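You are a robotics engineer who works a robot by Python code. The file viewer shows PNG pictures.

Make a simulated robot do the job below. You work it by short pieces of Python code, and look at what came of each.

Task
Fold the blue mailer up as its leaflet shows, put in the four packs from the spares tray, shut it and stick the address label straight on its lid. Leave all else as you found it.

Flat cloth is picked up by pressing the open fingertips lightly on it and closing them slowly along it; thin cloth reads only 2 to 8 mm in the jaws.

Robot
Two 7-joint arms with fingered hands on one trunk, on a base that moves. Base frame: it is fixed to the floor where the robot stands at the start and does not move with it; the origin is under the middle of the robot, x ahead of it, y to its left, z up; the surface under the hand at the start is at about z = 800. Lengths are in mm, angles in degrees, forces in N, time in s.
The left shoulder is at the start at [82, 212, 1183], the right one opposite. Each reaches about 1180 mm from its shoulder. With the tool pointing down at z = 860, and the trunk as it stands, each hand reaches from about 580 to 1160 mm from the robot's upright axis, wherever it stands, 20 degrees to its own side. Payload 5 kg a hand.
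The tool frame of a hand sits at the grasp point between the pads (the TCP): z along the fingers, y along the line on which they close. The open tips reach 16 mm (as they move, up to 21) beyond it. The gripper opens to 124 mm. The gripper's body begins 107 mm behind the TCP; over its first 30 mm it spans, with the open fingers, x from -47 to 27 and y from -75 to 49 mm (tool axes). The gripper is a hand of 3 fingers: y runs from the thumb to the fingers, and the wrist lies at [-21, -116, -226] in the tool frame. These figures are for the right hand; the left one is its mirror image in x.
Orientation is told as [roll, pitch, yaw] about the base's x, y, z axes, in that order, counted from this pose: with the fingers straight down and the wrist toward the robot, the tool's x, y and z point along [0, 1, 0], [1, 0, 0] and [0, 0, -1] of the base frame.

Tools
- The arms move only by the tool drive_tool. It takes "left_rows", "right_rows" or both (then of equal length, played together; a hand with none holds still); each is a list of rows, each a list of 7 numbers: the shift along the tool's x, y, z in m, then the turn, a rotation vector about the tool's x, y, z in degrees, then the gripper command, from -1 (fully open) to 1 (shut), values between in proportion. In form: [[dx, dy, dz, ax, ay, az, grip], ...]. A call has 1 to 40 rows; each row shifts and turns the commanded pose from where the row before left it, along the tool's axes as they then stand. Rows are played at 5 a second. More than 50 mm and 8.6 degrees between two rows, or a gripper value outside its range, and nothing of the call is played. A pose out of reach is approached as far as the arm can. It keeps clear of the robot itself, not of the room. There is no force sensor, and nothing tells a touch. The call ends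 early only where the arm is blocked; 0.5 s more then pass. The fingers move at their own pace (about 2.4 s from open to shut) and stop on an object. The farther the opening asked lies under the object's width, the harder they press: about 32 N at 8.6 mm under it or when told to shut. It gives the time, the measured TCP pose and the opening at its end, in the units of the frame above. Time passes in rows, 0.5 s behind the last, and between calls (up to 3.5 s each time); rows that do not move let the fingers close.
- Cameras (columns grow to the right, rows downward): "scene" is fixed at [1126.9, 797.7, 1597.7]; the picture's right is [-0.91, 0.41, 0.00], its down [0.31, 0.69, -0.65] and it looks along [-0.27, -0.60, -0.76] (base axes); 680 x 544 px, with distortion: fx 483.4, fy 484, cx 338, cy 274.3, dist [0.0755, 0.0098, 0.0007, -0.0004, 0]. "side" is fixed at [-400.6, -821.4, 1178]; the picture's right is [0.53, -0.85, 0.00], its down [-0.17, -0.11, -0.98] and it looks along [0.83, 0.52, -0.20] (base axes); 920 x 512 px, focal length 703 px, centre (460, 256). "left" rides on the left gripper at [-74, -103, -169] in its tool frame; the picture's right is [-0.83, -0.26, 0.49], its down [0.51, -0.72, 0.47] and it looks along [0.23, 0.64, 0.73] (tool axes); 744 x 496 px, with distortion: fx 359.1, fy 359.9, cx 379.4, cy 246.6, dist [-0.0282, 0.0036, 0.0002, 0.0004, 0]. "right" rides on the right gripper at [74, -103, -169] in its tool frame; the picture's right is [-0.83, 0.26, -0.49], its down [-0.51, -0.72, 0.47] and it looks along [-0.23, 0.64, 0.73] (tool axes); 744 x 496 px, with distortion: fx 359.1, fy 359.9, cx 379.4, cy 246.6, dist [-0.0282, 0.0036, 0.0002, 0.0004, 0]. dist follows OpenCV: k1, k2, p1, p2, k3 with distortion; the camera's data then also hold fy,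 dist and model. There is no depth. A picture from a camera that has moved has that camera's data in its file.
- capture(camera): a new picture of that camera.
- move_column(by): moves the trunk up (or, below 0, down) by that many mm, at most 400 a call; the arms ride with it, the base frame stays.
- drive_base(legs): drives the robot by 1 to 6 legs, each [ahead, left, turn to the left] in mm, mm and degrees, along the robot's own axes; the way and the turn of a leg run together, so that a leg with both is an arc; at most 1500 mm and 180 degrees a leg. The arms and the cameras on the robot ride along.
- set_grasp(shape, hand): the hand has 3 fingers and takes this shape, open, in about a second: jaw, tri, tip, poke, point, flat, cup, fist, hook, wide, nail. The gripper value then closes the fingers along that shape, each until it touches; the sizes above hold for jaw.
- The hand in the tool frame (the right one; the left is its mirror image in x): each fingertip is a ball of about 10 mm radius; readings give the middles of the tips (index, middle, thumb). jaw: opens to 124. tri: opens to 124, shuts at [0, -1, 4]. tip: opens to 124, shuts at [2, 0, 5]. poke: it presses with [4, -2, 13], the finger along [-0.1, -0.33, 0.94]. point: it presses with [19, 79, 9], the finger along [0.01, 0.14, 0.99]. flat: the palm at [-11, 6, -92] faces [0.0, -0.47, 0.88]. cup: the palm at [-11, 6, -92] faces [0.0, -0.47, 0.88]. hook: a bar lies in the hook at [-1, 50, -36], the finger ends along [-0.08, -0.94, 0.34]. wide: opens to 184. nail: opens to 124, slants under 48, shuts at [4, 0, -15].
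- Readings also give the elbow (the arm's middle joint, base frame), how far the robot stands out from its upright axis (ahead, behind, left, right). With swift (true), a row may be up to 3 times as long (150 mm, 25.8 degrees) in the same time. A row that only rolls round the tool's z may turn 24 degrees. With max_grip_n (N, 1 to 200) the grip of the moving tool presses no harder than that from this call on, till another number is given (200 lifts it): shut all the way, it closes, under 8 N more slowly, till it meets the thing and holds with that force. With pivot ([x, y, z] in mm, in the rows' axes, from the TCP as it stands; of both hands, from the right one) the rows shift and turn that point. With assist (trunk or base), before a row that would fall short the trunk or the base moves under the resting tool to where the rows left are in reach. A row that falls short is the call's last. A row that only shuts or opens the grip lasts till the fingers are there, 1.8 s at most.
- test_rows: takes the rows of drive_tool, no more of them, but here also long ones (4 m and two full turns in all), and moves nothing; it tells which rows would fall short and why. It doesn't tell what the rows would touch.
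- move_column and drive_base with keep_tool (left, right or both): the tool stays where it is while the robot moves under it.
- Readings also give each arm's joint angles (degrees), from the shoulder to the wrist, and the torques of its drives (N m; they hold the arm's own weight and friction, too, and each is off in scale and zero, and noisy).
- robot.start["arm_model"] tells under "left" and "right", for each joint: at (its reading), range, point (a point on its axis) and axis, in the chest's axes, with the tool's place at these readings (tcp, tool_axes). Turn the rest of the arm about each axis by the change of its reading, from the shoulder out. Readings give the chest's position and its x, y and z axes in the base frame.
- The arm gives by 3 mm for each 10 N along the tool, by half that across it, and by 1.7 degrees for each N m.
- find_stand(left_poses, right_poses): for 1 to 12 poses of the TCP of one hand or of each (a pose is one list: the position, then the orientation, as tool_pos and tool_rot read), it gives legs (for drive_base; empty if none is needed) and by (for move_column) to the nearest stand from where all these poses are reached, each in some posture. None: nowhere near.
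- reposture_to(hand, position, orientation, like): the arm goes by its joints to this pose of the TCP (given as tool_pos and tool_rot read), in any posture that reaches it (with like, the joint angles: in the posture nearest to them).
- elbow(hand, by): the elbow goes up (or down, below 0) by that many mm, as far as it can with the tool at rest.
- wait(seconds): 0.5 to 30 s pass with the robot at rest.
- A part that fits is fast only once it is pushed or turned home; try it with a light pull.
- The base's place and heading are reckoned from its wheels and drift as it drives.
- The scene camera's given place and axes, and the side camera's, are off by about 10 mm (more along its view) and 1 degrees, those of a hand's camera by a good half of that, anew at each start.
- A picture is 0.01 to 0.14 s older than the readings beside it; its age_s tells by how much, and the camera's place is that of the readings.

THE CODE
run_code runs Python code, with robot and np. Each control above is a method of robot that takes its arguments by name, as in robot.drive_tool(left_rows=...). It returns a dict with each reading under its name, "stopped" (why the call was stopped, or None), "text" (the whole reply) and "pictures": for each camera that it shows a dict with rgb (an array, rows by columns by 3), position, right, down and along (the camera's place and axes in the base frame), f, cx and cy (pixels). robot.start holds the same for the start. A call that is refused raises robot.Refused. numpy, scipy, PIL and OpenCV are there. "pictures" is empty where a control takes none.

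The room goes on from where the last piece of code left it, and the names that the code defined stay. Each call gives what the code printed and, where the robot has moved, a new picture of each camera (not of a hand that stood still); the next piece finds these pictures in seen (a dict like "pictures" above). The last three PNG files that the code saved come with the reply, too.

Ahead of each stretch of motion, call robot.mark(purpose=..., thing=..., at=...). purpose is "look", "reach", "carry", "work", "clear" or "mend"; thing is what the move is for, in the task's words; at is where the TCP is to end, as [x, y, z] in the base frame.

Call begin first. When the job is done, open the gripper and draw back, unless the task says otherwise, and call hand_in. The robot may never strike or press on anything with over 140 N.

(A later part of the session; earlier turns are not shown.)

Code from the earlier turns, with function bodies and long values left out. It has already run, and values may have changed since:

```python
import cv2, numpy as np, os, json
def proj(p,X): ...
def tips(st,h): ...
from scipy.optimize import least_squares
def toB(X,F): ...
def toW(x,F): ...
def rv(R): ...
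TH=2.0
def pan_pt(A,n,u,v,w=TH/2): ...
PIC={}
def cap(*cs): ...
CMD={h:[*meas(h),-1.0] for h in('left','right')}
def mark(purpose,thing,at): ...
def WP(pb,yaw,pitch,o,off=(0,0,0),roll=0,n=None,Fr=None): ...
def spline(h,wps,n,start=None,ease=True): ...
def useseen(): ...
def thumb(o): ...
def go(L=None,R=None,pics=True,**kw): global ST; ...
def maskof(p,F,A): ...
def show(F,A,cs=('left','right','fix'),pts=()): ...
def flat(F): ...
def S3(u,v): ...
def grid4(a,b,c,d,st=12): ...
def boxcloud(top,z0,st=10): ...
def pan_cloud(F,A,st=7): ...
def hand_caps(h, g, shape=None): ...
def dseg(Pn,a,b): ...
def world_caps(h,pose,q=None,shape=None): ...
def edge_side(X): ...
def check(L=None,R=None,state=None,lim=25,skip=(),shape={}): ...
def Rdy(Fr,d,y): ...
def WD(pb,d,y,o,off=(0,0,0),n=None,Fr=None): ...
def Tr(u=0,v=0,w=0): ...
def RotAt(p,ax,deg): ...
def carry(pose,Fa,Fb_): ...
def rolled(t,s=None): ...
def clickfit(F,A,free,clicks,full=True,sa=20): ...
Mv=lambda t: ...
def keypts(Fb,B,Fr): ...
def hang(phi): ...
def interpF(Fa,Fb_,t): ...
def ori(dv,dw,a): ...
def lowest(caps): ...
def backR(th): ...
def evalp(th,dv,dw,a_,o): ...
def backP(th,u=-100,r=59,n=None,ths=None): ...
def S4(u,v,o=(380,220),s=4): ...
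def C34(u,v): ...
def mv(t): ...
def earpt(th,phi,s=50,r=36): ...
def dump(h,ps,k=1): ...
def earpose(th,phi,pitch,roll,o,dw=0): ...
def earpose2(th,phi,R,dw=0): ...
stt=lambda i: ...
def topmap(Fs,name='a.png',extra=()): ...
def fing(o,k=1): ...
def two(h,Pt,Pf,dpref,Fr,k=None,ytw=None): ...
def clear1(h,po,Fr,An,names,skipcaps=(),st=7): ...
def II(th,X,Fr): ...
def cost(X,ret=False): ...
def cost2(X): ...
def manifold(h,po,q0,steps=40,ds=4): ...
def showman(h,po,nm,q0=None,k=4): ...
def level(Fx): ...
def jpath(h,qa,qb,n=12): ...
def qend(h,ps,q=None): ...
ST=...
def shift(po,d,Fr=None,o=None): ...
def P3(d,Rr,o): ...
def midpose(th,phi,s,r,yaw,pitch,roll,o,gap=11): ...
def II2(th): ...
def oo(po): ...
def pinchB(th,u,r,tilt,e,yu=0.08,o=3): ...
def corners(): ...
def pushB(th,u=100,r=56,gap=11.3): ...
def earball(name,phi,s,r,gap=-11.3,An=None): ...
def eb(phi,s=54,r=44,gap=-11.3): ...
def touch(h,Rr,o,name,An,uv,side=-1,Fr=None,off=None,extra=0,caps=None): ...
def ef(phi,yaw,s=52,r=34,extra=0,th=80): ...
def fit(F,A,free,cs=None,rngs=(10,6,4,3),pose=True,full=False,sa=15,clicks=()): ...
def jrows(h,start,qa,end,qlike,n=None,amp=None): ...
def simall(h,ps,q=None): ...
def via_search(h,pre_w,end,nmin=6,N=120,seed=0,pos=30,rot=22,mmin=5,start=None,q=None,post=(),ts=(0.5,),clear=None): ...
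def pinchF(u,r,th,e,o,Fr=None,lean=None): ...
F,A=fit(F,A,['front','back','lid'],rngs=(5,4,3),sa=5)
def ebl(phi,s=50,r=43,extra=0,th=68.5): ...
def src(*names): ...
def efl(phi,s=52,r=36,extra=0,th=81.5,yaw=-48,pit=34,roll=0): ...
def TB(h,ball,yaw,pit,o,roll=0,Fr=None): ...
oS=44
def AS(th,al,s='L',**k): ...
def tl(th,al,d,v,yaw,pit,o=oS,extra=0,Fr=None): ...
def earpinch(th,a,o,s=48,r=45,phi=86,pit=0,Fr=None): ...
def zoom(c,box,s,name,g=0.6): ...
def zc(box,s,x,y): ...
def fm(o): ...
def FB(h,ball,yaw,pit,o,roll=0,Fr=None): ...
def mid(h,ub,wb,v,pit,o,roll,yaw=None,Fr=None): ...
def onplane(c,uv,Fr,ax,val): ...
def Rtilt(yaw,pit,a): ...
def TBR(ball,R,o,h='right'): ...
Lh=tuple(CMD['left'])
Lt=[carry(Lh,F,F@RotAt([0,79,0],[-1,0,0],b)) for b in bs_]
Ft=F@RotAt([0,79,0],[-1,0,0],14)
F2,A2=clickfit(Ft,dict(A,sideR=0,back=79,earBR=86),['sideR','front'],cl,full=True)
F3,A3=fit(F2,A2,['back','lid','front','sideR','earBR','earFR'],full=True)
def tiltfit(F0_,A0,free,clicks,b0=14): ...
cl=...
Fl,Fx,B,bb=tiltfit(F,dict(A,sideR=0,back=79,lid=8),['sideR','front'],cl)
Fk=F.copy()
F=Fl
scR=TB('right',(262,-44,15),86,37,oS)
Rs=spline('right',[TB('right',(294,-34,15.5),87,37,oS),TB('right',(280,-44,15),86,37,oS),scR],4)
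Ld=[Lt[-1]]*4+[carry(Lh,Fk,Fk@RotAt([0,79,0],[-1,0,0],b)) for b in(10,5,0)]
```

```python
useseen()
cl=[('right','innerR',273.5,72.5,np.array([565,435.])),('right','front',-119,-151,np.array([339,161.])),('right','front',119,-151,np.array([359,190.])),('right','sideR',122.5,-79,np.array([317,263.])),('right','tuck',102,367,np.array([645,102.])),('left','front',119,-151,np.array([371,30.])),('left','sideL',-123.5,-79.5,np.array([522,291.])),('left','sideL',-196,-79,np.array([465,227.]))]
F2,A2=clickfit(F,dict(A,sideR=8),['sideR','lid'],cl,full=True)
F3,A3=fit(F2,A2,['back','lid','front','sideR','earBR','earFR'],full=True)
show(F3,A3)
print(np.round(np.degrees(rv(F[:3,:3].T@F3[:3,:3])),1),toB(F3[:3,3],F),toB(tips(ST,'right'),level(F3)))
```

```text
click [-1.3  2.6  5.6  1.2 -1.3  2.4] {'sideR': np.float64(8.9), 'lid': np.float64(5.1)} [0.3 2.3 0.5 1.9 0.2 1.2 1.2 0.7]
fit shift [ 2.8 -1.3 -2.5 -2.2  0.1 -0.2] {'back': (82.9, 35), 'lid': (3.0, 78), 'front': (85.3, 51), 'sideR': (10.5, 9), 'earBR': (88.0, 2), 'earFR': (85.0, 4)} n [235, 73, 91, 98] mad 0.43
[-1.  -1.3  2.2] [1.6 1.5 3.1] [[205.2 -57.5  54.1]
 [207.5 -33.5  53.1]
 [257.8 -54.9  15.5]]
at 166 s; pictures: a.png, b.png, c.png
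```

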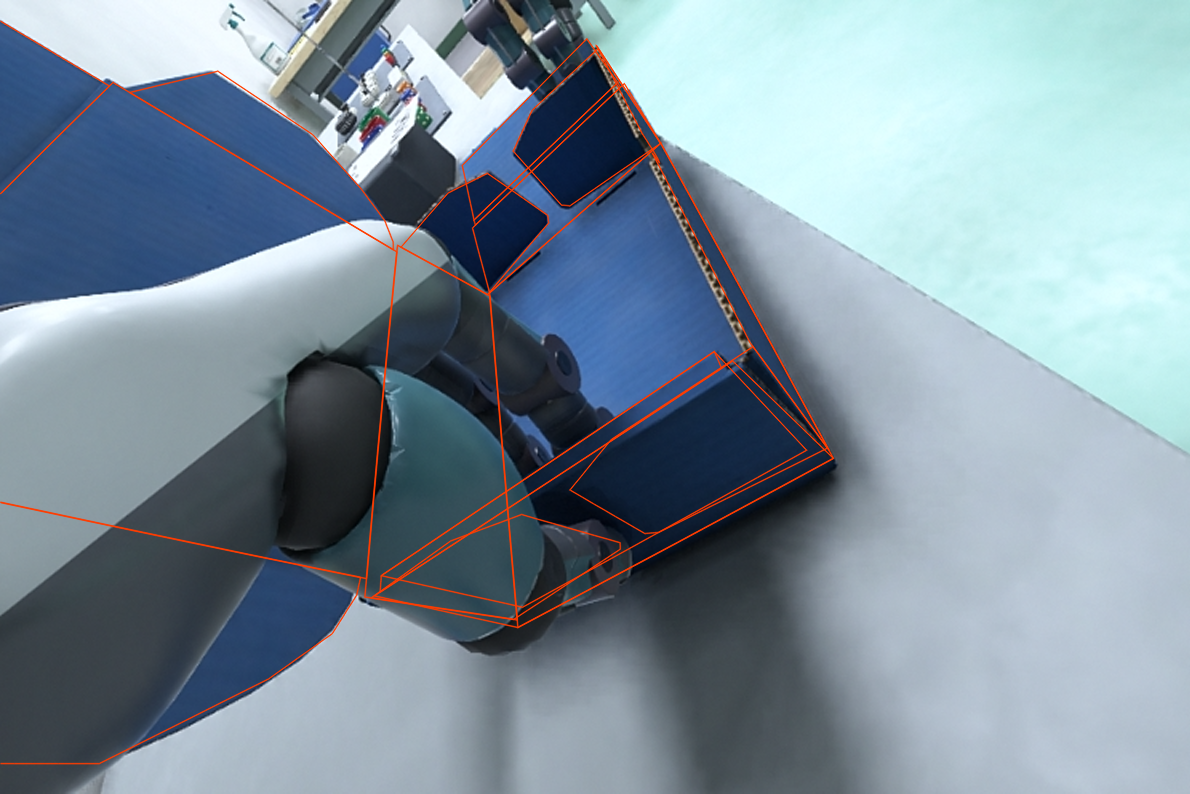

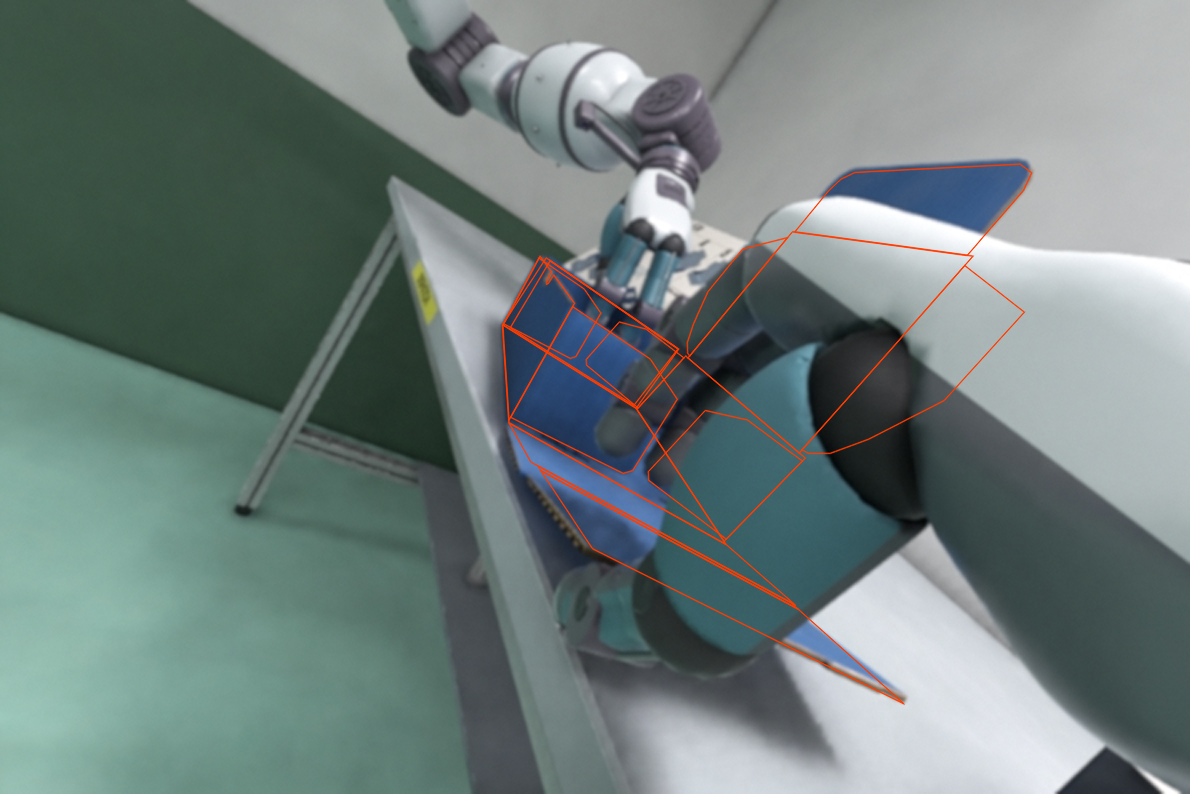

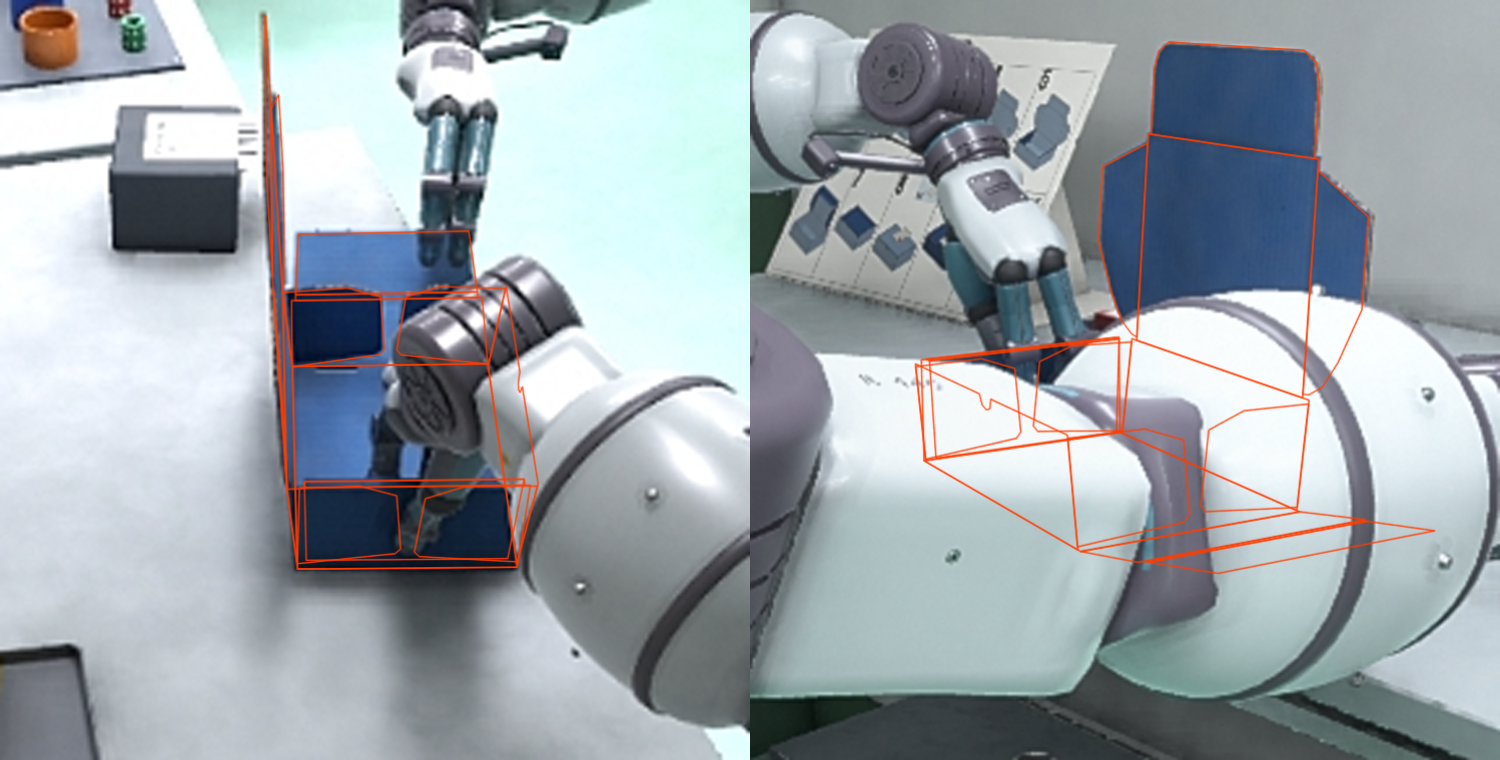

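```python
F=level(interpF(F2,F3,0.5));A.update(back=81,lid=5,sideR=10,front=86)
cur=tuple(CMD['left'])
mark('clear','blue mailer: let go of the left side wall',cur[0])
go([shift(cur,(0,0,1.2),o=34)],None)
```

```text
t 166.5
left B [-118.8   -0.    41.1] err [ 0.4 -4.9 -0.6] rot [-0.  -0.  -0.1] open 12.6 q [83.8, 54.8, -59.1, 113.6, 86.8, -58.6, -35.0] elbow [-600. -280.  215.]
   tips [[-106.5, -11.3, 36.4], [-106.2, 16.8, 40.6], [-134.2, -0.2, 37.5]] tool [[-12.6, 11.2, 4.0], [15.7, 13.6, 3.4], [0.5, -15.6, 2.6]] tq [29.47, 6.09, 14.45, 1.03, 1.05, 1.54, -0.86]
right B [236.3 -53.5  37.9] err [ 0.3 -0.1 -0.6] rot [ 0.1  0.1 -0.1] open 43.4 q [76.3, 65.4, -60.6, 97.0, 148.5, -58.9, -92.1] elbow [ 606. -469.  234.]
   tips [[206.9, -58.2, 53.7], [209.2, -34.2, 52.7], [259.5, -55.7, 15.1]] tool [[7.9, 32.4, 4.7], [-16.2, 32.1, 5.8], [-0.4, -32.3, 4.1]] tq [27.18, 17.49, 17.71, 6.82, 1.86, -0.1, 0.38]
at 167 s; pictures: scene, left, side
```

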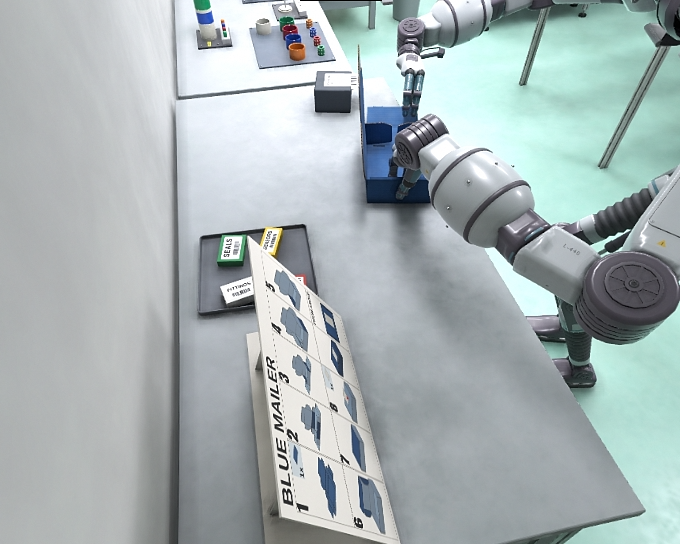

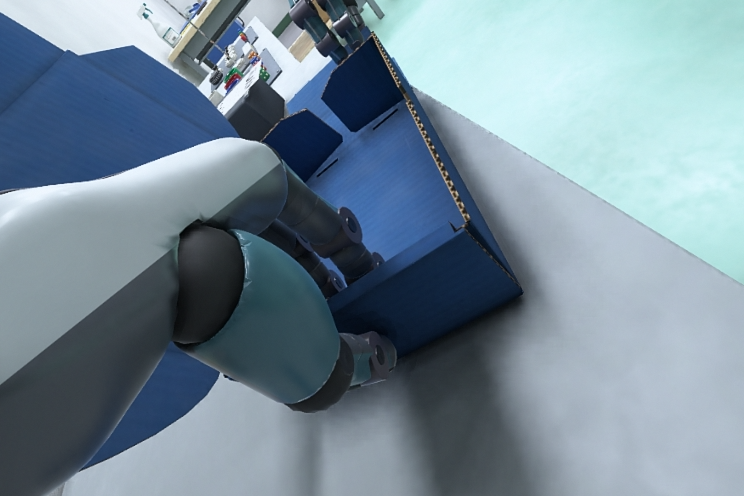

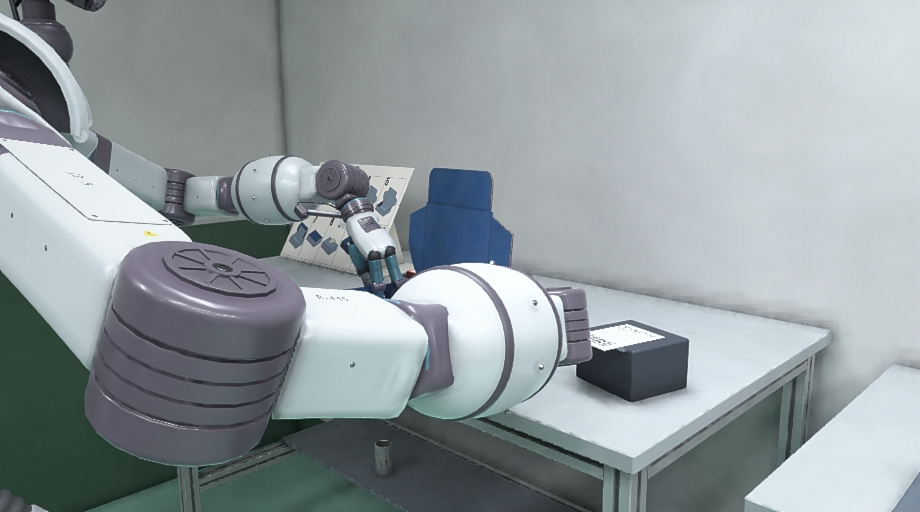

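```python
cap()
zoom('left',(250,100,600,420),3.4,'a',0.55);zoom('scene',(340,110,450,215),8,'b',0.6);zoom('right',(290,100,470,280),5,'c',0.6)
```

```text
at 167 s; pictures: a.png, b.png, c.png
```

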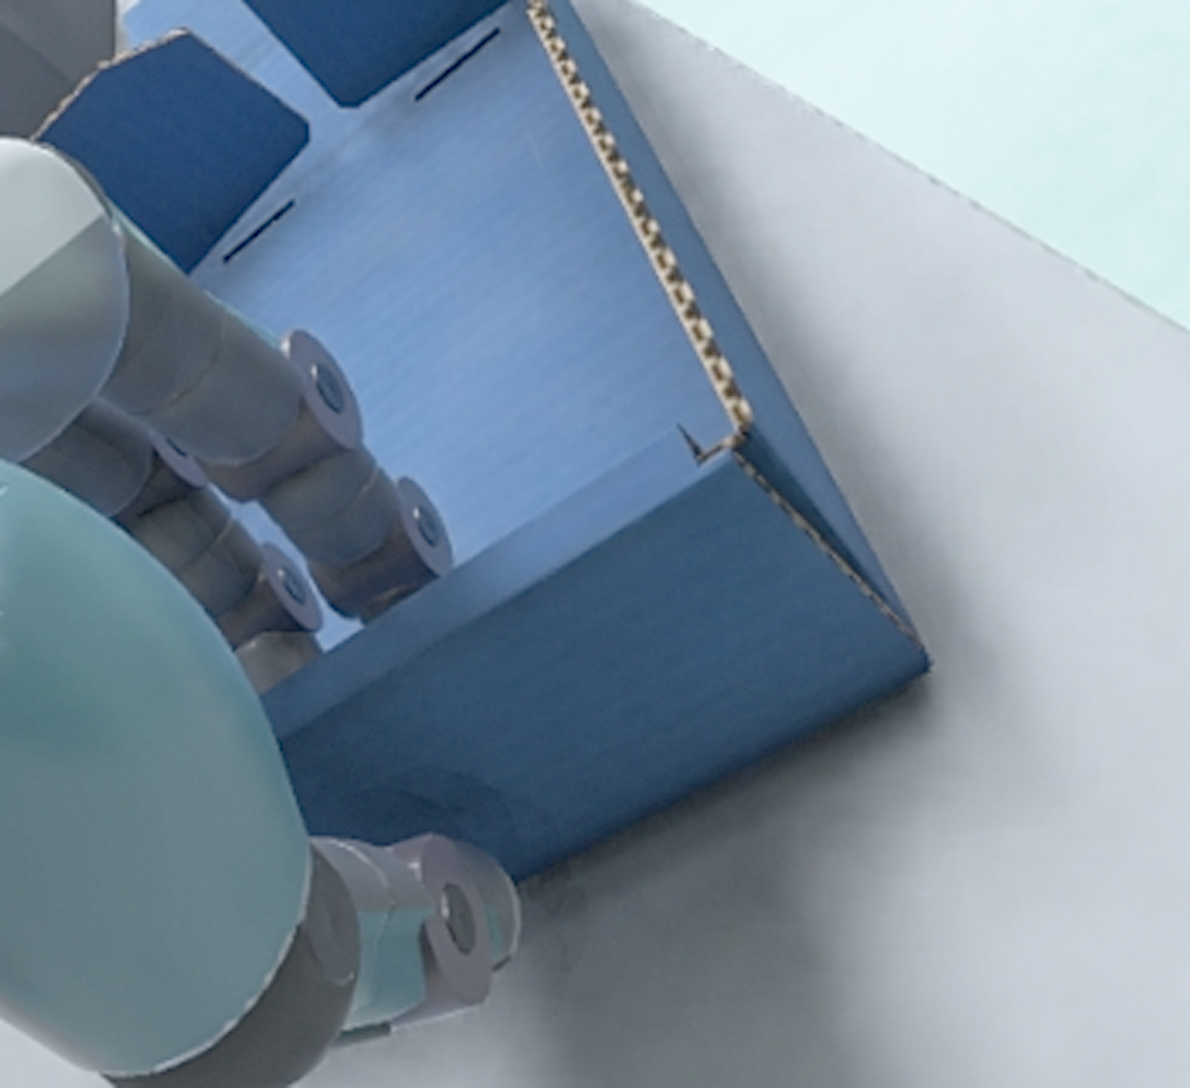

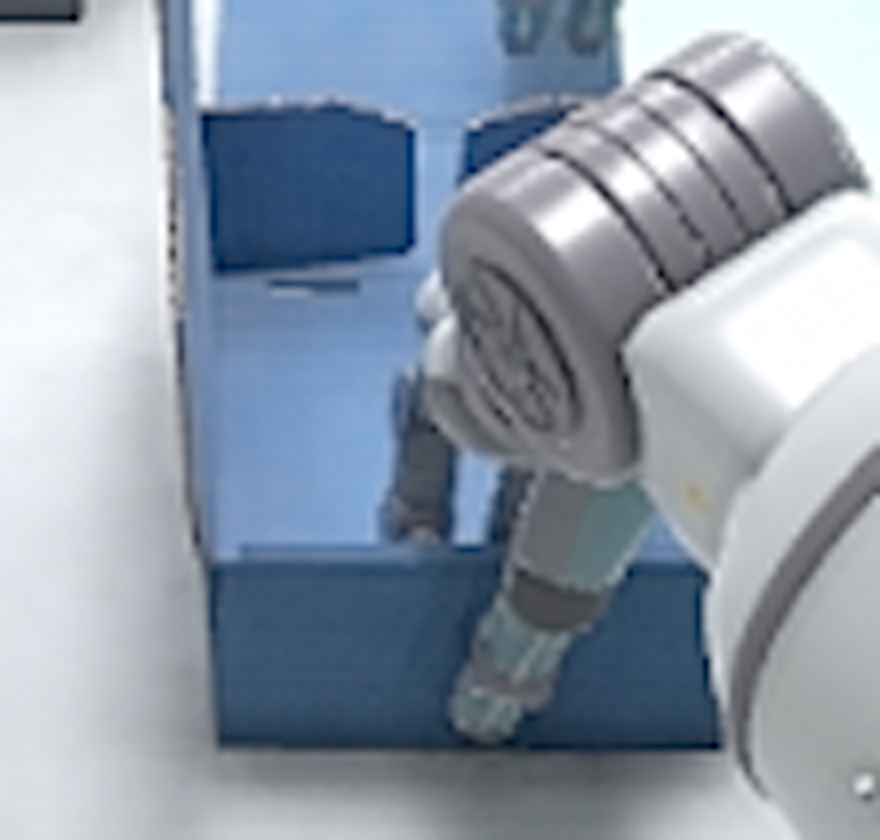

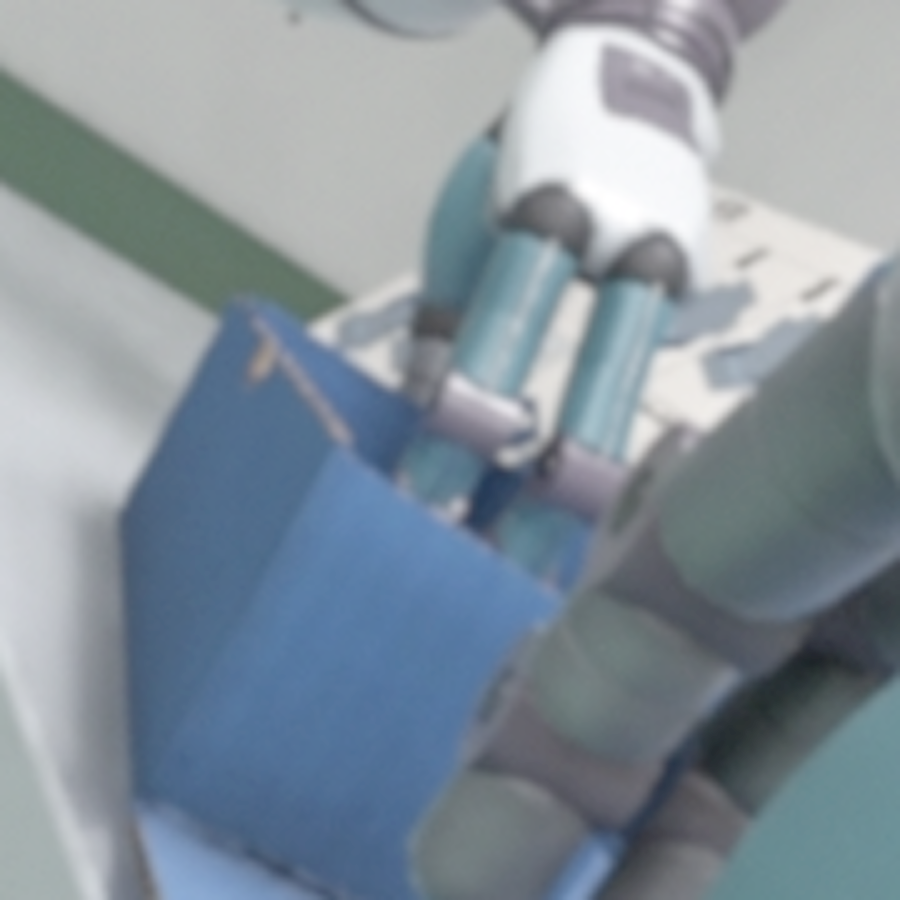

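```python
cur=tuple(CMD['left'])
tri_=WP((-46,2,7.5),-62,0,34)
Lp=spline('left',[shift(cur,(0,0,42)),WP((-104,2,102),-82,2,34,roll=4),WP((-62,2,92),-67,0,34),WP((-47,2,50),-62,0,34),WP((-46,2,20),-62,0,34)],8)+[tri_]
dump(0,Lp)
check(Lp,None,(F,A),skip=('innerR',))
wpR=[TB('right',(255,-48,32),85,37,oS),TB('right',(243,-42,56),85,37,oS),TB('right',(219,-32,84),85,37,oS),TB('right',(172,-18,112),86,37,oS),TB('right',(128,-6,119),87,37,oS),TB('right',(100,0,114),88,37,oS)]
Ru=spline('right',wpR,13)
q,e,m,dq,Q=simall('right',Ru);print(np.round(q),e,m,dq)
check([tri_]*len(Ru),Ru)
```

```text
0 [-119.2    4.9   65.9] d [  6.  13. -99.] y [100.   6.   7.] g 0.45
1 [-117.3    4.5   90. ] d [  5.  11. -99.] y [99.  8.  6.] g 0.45
2 [-98.8   1.6 101.9] d [   2.    7. -100.] y [99. 17.  3.] g 0.45
3 [-81.3   1.5  99.3] d [   1.    4. -100.] y [96. 27.  2.] g 0.45
4 [-65.2   2.   93.7] d [   0.    1. -100.] y [93. 37.  0.] g 0.45
5 [-51.7   2.   72.4] d [   0.    0. -100.] y [90. 43.  0.] g 0.45
6 [-46.6   2.   41.8] d [   0.    0. -100.] y [88. 47.  0.] g 0.45
7 [-46.   2.  20.] d [   0.    0. -100.] y [88. 47.  0.] g 0.45
8 [-46.    2.    7.5] d [   0.    0. -100.] y [88. 47.  0.] g 0.45
  near ('right', 'thb', 'table') 5.8 row 0
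  near ('left', 'idx', 'base') -6.5 row 8
  near ('left', 'idx', 'table') -5.9 row 8
  near ('left', 'mid', 'base') -6.0 row 8
  near ('left', 'mid', 'table') -5.9 row 8
  near ('left', 'thb', 'base') -5.8 row 8
  near ('left', 'thb', 'table') -5.9 row 8
  joints {'left': (28, 5, array([ 90.,  47., -62., 116.,  71., -65.,   3.]))} {'left': array([ 85.,  46., -65., 114.,  64., -61.,   5.]), 'right': array([ 76.,  65., -61.,  97., 148., -59., -92.])}
[ 90.  52. -65. 100. 139. -53. -73.] 0.2958513135730273 16.020852676026266 2.208814265750334
  near ('left', 'idx', 'table') -5.9 row 0
  near ('left', 'mid', 'table') -5.9 row 0
  near ('left', 'thb', 'table') -5.9 row 0
  joints {'left': (30, 12, array([ 84.,  46., -64., 114.,  64., -61.,   5.])), 'right': (16, 0, array([ 78.,  65., -61.,  97., 148., -60., -91.]))} {'left': array([ 84.,  46., -64., 114.,  64., -61.,   5.]), 'right': array([ 90.,  52., -65., 100., 139., -53., -73.])}
at 167 s; pictures: none, as the robot has not moved
```

```python
mark('reach','blue mailer: press its floor down',tri_[0])
go(Lp,None)
Ru=spline('right',wpR[:4]+[TB('right',(118,-4,118.5),87,37,oS)],11)
Rbk=spline('right',[TB('right',(150,-6,116),88,37,oS),TB('right',(188,-6,108),88,37,oS),TB('right',(212,-6,114),89,37,oS)],4,start=Ru[-1])
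mark('work','blue mailer: raise the right side wall',Ru[-1][0])
go(None,Ru+Rbk)
```

```text
t 169.2
left B [-46.    0.6  17.3] err [ 0.  -1.4  9.8] rot [ 0.2  0.1 -0.4] open 33.4 q [85.7, 46.3, -64.3, 114.8, 64.8, -61.7, 4.9] elbow [-551. -237.  190.]
   tips [[-19.5, 5.2, 11.8], [-29.4, 26.5, 12.8], [-71.2, -12.4, 13.5]] tool [[-8.2, 25.6, 5.5], [15.3, 26.7, 4.6], [0.1, -28.4, 3.8]] tq [19.6, 3.07, 3.68, -1.61, 0.07, -0.98, -1.04]
right B [236.7 -56.   38.1] err [ 0.7 -2.7 -0.4] rot [ 0.2 -0.  -0.1] open 43.9 q [76.3, 65.4, -60.6, 97.1, 148.5, -58.9, -92.1] elbow [ 605. -471.  236.]
   tips [[207.3, -60.8, 53.8], [209.6, -36.8, 52.8], [260.0, -58.2, 15.4]] tool [[7.9, 32.4, 4.7], [-16.2, 32.1, 5.8], [-0.4, -32.3, 4.1]] tq [26.59, 17.46, 17.22, 6.21, 1.83, -0.14, 0.35]
t 173.1
left B [-46.3   0.9  17.2] err [-0.3 -1.1  9.7] rot [ 0.1 -0.2 -0.1] open 34.1 q [86.4, 46.8, -65.0, 115.0, 65.1, -60.9, 5.4] elbow [-550. -239.  193.]
   tips [[-19.0, 5.2, 12.5], [-30.2, 26.9, 12.3], [-71.1, -11.8, 14.1]] tool [[-9.0, 26.2, 4.8], [15.5, 26.4, 5.0], [0.3, -27.8, 3.0]] tq [20.98, 3.22, 3.63, -2.08, -0.51, -0.74, -1.19]
right B [187.6  -4.4 136.8] err [-0.4  0.7 -0.7] rot [ 0.   0.2 -0. ] open 42.2 q [89.2, 58.5, -62.2, 94.1, 145.9, -64.2, -80.9] elbow [ 581. -396.  249.]
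   tips [[158.9, -11.7, 152.6], [158.9, 12.4, 151.6], [210.9, -4.4, 114.0]] tool [[7.9, 32.4, 4.7], [-16.2, 32.1, 5.8], [-0.4, -32.3, 4.1]] tq [32.05, 12.23, 17.85, 5.02, 1.7, 0.2, 0.42]
at 173 s; pictures: scene, right, left, side
```

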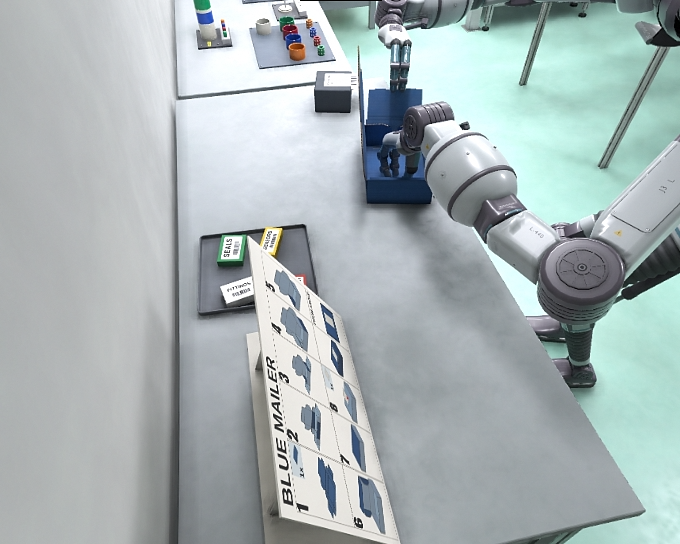

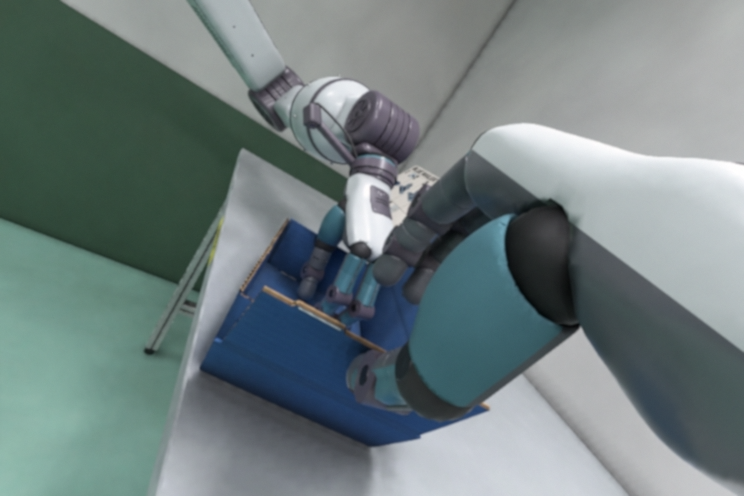

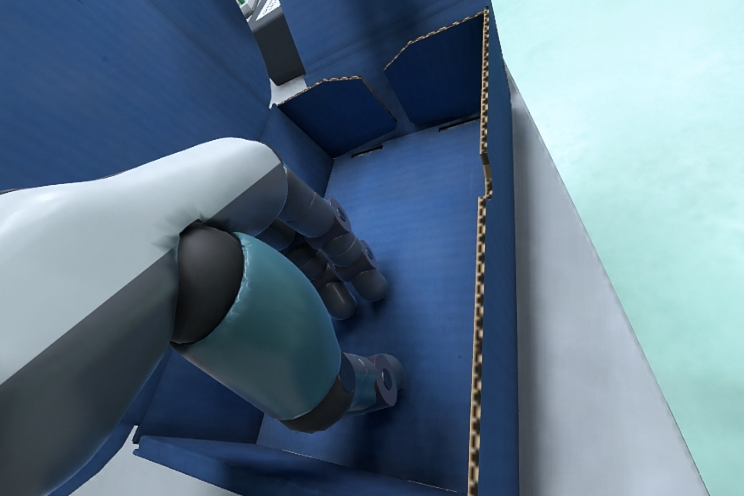

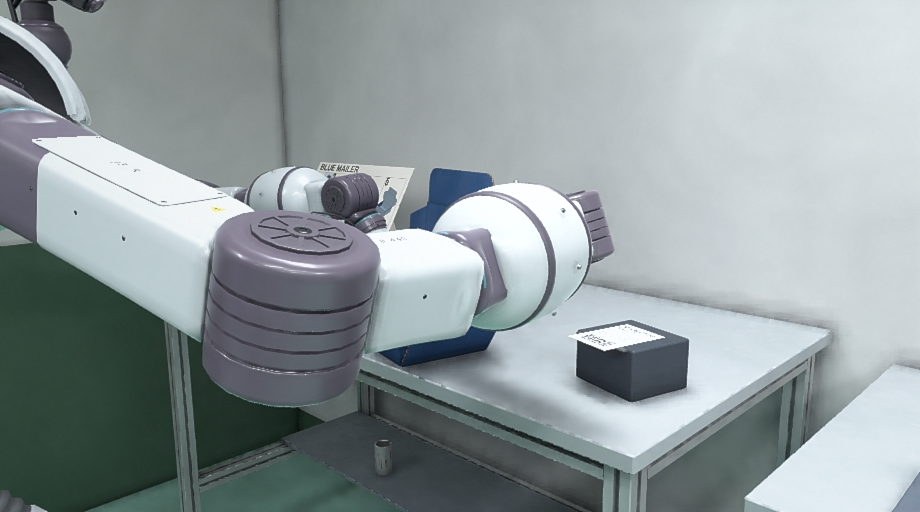

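```python
useseen()
cl=[('right','innerR',273.5,-72.5,np.array([264,287.])),('right','innerR',273.5,72.5,np.array([488,407.])),('right','sideR',196,-79,np.array([216,338.])),('right','sideR',123,-79.5,np.array([200,370.])),('right','sideR',123,79.5,np.array([370,446.])),('right','sideR',196,79,np.array([420,437.])),('left','front',119,-151,np.array([487,9.])),('left','sideL',-196,79,np.array([134,455.])),('left','back',119,80,np.array([333,158.]))]
F2,A2=clickfit(F,dict(A,sideR=52,spineR=22,innerR=8),['sideR','spineR','innerR','front'],cl,full=False)
show(F2,A2)
print(toB(F2[:3,3],F),pan_pt(A2,'innerR',273.5,0),pan_pt(A2,'innerR',202.5+50,0,TH/2-11),toB(tips(ST,'right'),F2))
```

```text
click [-2.9  0.8  0.   0.  -0.  -0.3] {'sideR': np.float64(53.3), 'spineR': np.float64(8.5), 'innerR': np.float64(-3.2), 'front': np.float64(87.3)} [0.4 0.3 1.6 4.2 2.3 2.  0.1 4.7 1.9]
[-2.9  0.8  0. ] [206.5   0.  126.3] [204.9   0.  102.6] [[161.8 -11.7 152.6]
 [161.7  12.4 151.6]
 [213.8  -4.  114. ]]
at 173 s; pictures: a.png, b.png, c.png
```

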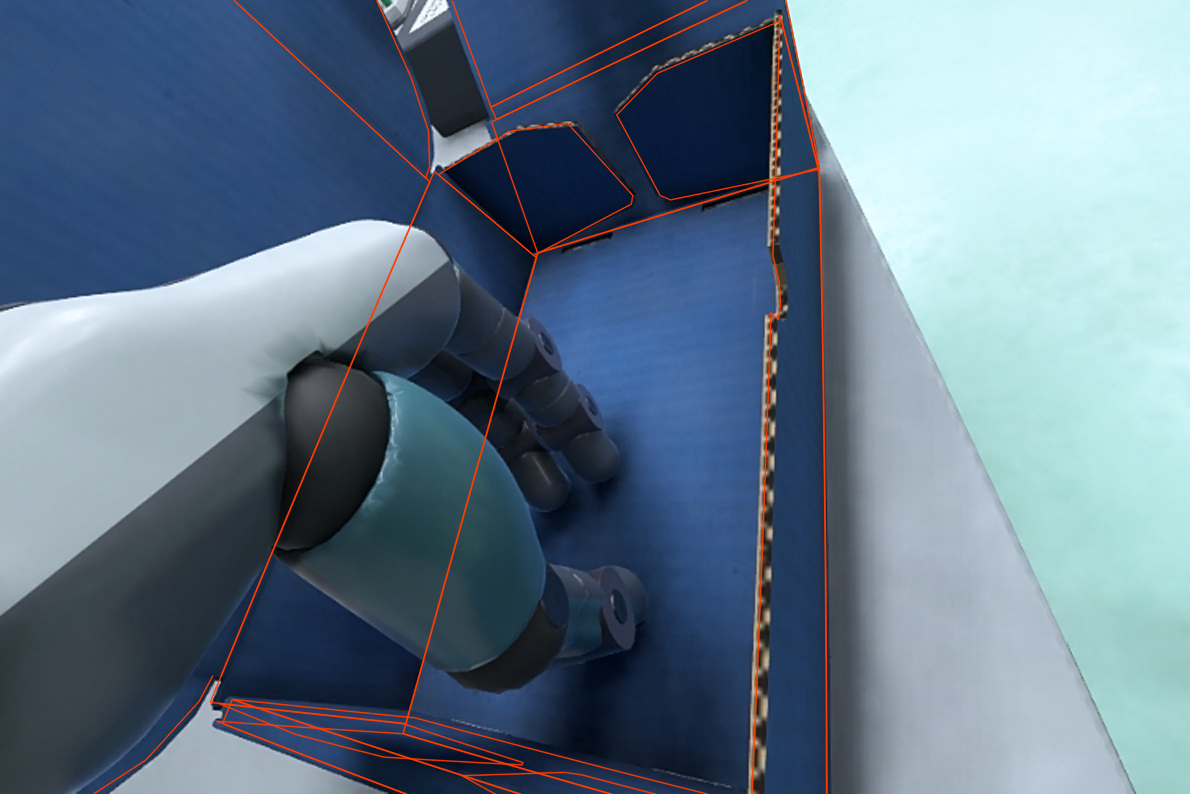

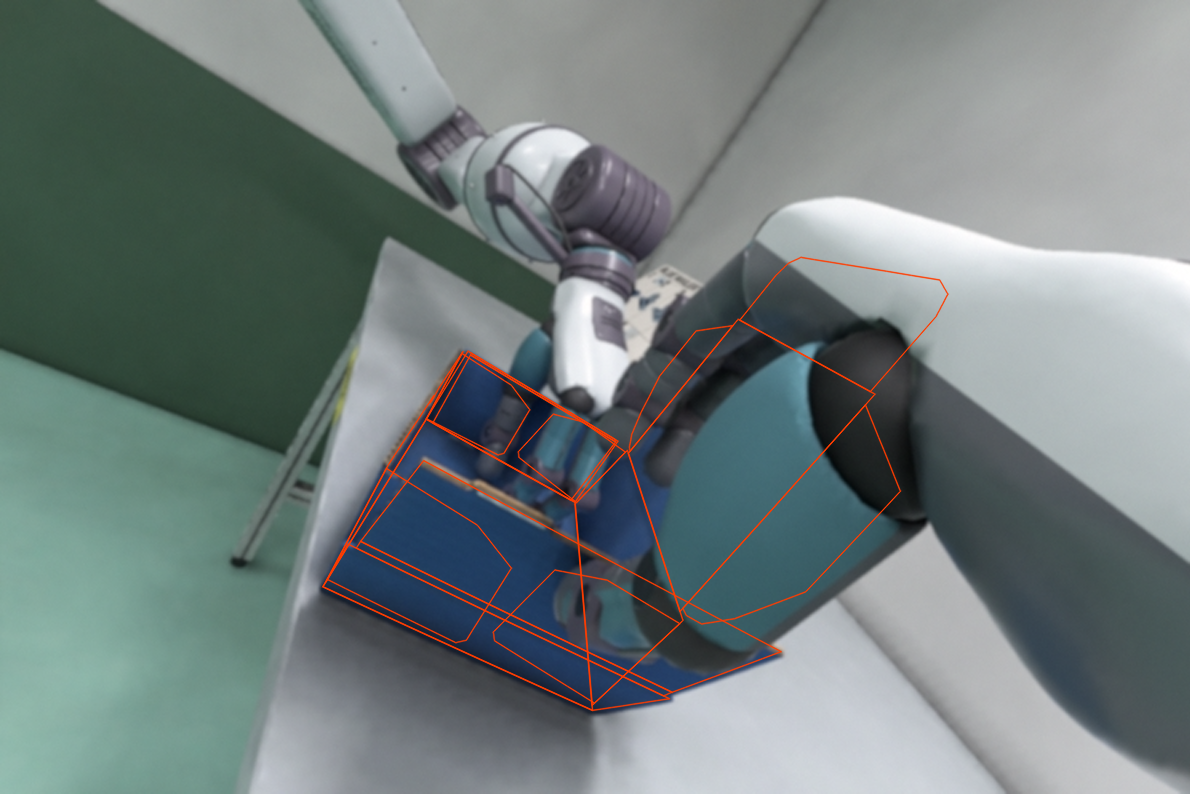

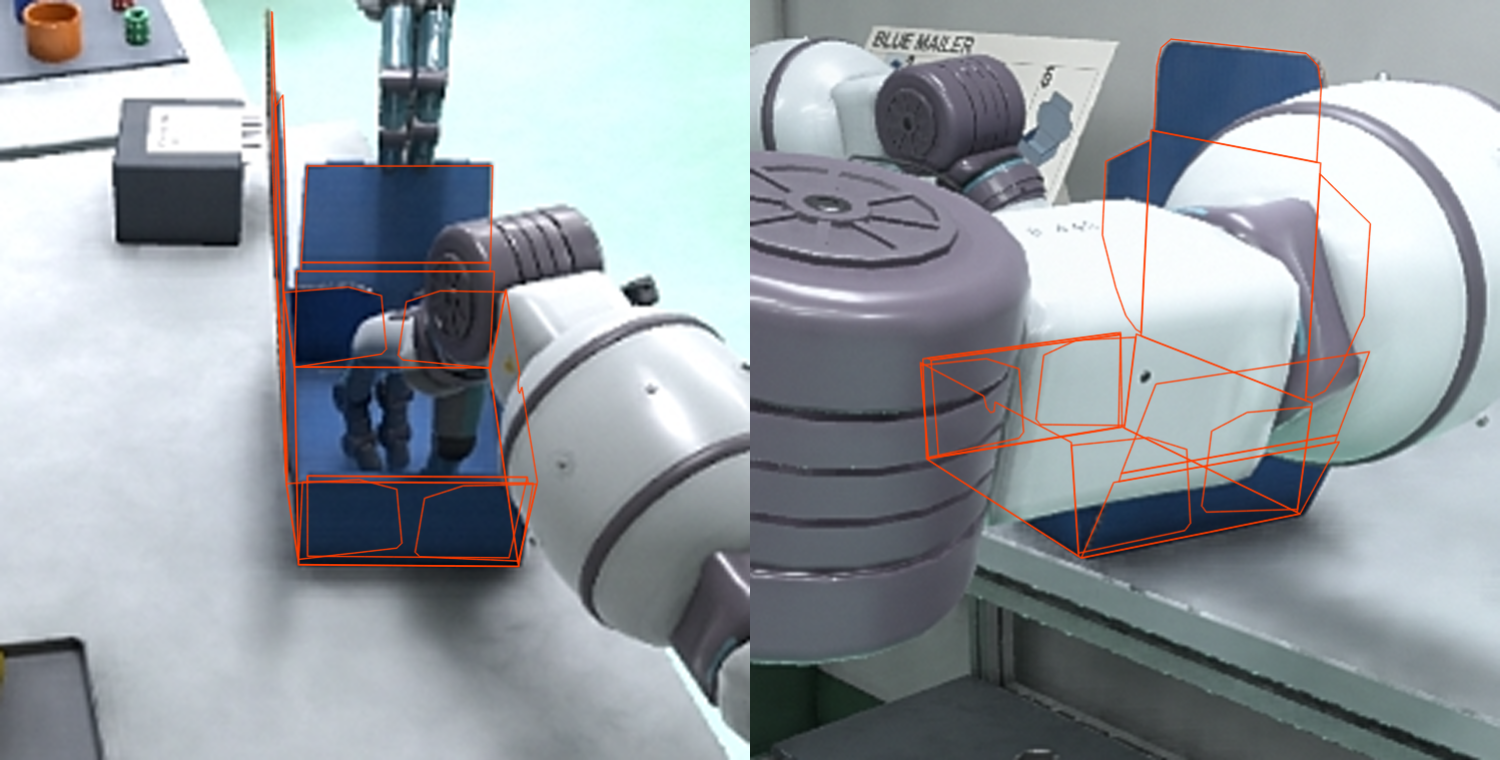

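```python
F=level(F2);A.update(sideR=52,spineR=5,innerR=0,front=87)
Ro=spline('right',[FB('right',(205,-1,150),89,38,oS),FB('right',(238,-1,134),90,39,oS),FB('right',(236,-1,106),90,40,oS)],5)
for po in Ro: print(toB(po[0]+po[1]@fm(oS),F))
check(None,Ro,(F,A),skip=('base',))
mark('reach','blue mailer: fingers behind the right inner wall',Ro[-1][0])
go(None,Ro)
```

```text
[181.   -1.  152.4]
[204.1  -1.  150.1]
[232.   -1.  141.1]
[238.   -1.  125.1]
[236.  -1. 106.]
  near ('left', 'idx', 'table') -5.9 row 0
  near ('left', 'mid', 'table') -5.9 row 0
  near ('left', 'thb', 'table') -5.9 row 0
  joints {'right': (13, 4, array([ 84.,  60., -61.,  85., 151., -73., -91.]))} {'left': array([ 86.,  47., -65., 115.,  65., -61.,   5.]), 'right': array([ 84.,  60., -61.,  85., 151., -73., -91.])}
t 174.6
left B [-43.   -0.7  17.6] err [ 0.1 -1.7 10.1] rot [ 0.   0.1 -0.3] open 31.8 q [86.6, 46.6, -65.2, 114.9, 65.2, -61.3, 5.3] elbow [-546. -242.  195.]
   tips [[-15.4, 5.2, 12.2], [-27.0, 25.4, 12.6], [-67.6, -13.7, 14.2]] tool [[-7.8, 27.2, 5.3], [15.5, 26.4, 5.0], [0.0, -27.8, 3.4]] tq [19.95, 4.23, 4.3, -3.18, -0.92, -0.43, -1.14]
right B [263.8  -4.6  89.5] err [0.8 0.2 0.3] rot [0.2 0.1 0.2] open 42.2 q [82.0, 58.7, -57.1, 84.9, 148.6, -73.8, -89.8] elbow [ 584. -413.  224.]
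   tips [[236.0, -12.6, 106.8], [235.4, 11.5, 105.8], [285.8, -4.0, 65.6]] tool [[7.9, 32.4, 4.7], [-16.2, 32.1, 5.8], [-0.4, -32.3, 4.1]] tq [31.48, 16.47, 17.03, 6.27, 1.76, 0.06, 0.43]
at 175 s; pictures: scene, right, side
```

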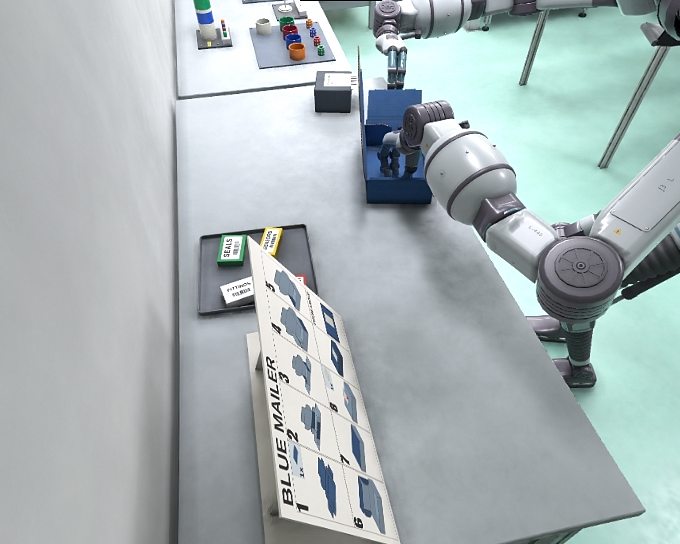

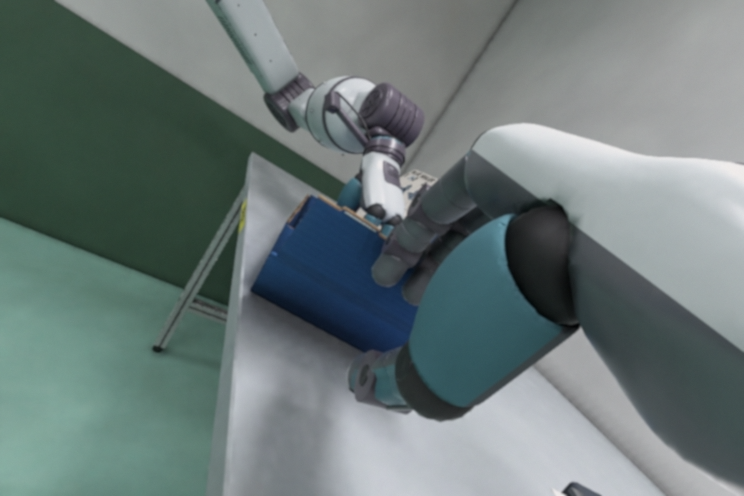

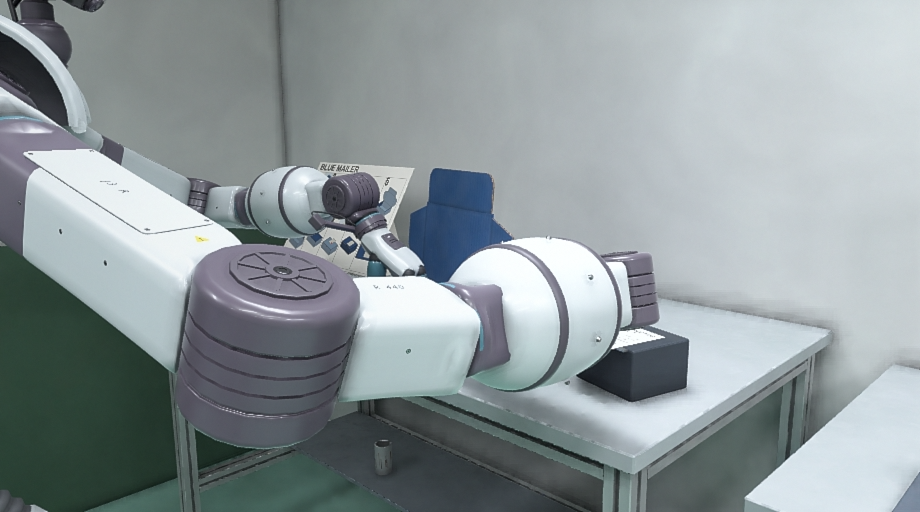

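```python
Rp=spline('right',[FB('right',(218,0,107),90,40,oS),FB('right',(190,1,121),90,40,oS),FB('right',(161,2,129),90,39,oS),FB('right',(133,3,131),90,39,oS),FB('right',(112,3,128),90,38,oS),FB('right',(93,3,118),90,37,oS),FB('right',(80,3,104.5),90,36,oS)],12)
for po in Rp: print(toB(po[0]+po[1]@fm(oS),F),toB(po[0]+po[1]@thumb(oS),F))
check(None,Rp,(F,dict(A,sideR=90,spineR=55,innerR=14)),skip=('base','innerR','spineR'))
mark('work','blue mailer: raise the right side wall and roll its inner wall over',Rp[-1][0])
go(None,Rp,max_grip_n=40)
```

```text
[226.1  -0.4 106.3] [275.9  -4.7  64.8]
[214.6   0.1 107.7] [264.4  -4.1  66.2]
[202.3   0.6 114.1] [252.   -3.7  72.6]
[188.6   1.  121.5] [238.4  -3.2  80. ]
[173.    1.6 126.6] [223.2  -2.7  85.7]
[156.6   2.2 129.5] [207.1  -2.1  88.9]
[140.    2.8 130.8] [190.5  -1.4  90.2]
[123.6   3.  130.2] [174.4  -1.2  89.9]
[108.6   3.  127. ] [159.9  -1.3  87.4]
[ 95.9   3.  120.1] [147.6  -1.2  81.1]
[ 86.5   3.  112.3] [138.7  -1.3  73.9]
[ 80.    3.  104.5] [132.5  -1.2  66.6]
  near ('left', 'idx', 'table') -5.9 row 0
  near ('left', 'mid', 'table') -5.9 row 0
  near ('left', 'thb', 'table') -5.9 row 0
  near ('right', 'thb', 'sideR') 0.7 row 11
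  near ('right', 'thb', 'earFR') 2.5 row 11
  joints {'right': (16, 0, array([ 82.,  58., -57.,  86., 148., -73., -89.]))} {'left': array([ 87.,  47., -65., 115.,  65., -61.,   5.]), 'right': array([ 86.,  52., -63.,  96., 139., -58., -78.])}
t 177.4
left B [-43.3  -0.6  17.2] err [-0.2 -1.6  9.7] rot [ 0.1  0.3 -0.3] open 34.0 q [86.5, 46.6, -65.2, 114.8, 65.2, -61.4, 5.2] elbow [-546. -242.  195.]
   tips [[-15.0, 4.4, 13.5], [-27.3, 25.5, 12.2], [-67.9, -13.6, 13.9]] tool [[-8.9, 27.3, 3.6], [15.5, 26.4, 5.0], [0.0, -27.8, 3.4]] tq [20.59, 2.86, 4.41, -2.47, -0.39, -0.22, -1.11]
right B [109.8  -0.8  90.8] err [ 1.7 -0.1  1.2] rot [ 0.3  0.1 -0.1] open 42.9 q [84.9, 51.4, -61.0, 95.8, 137.6, -58.5, -77.7] elbow [ 549. -364.  206.]
   tips [[79.8, -10.3, 105.8], [82.2, 15.1, 106.0], [133.5, -0.4, 68.5]] tool [[9.4, 33.1, 5.5], [-16.0, 31.2, 4.1], [-0.4, -32.3, 4.1]] tq [30.98, 8.72, 14.74, 8.4, 1.3, 0.24, 0.42]
at 177 s; pictures: scene, right, side
```

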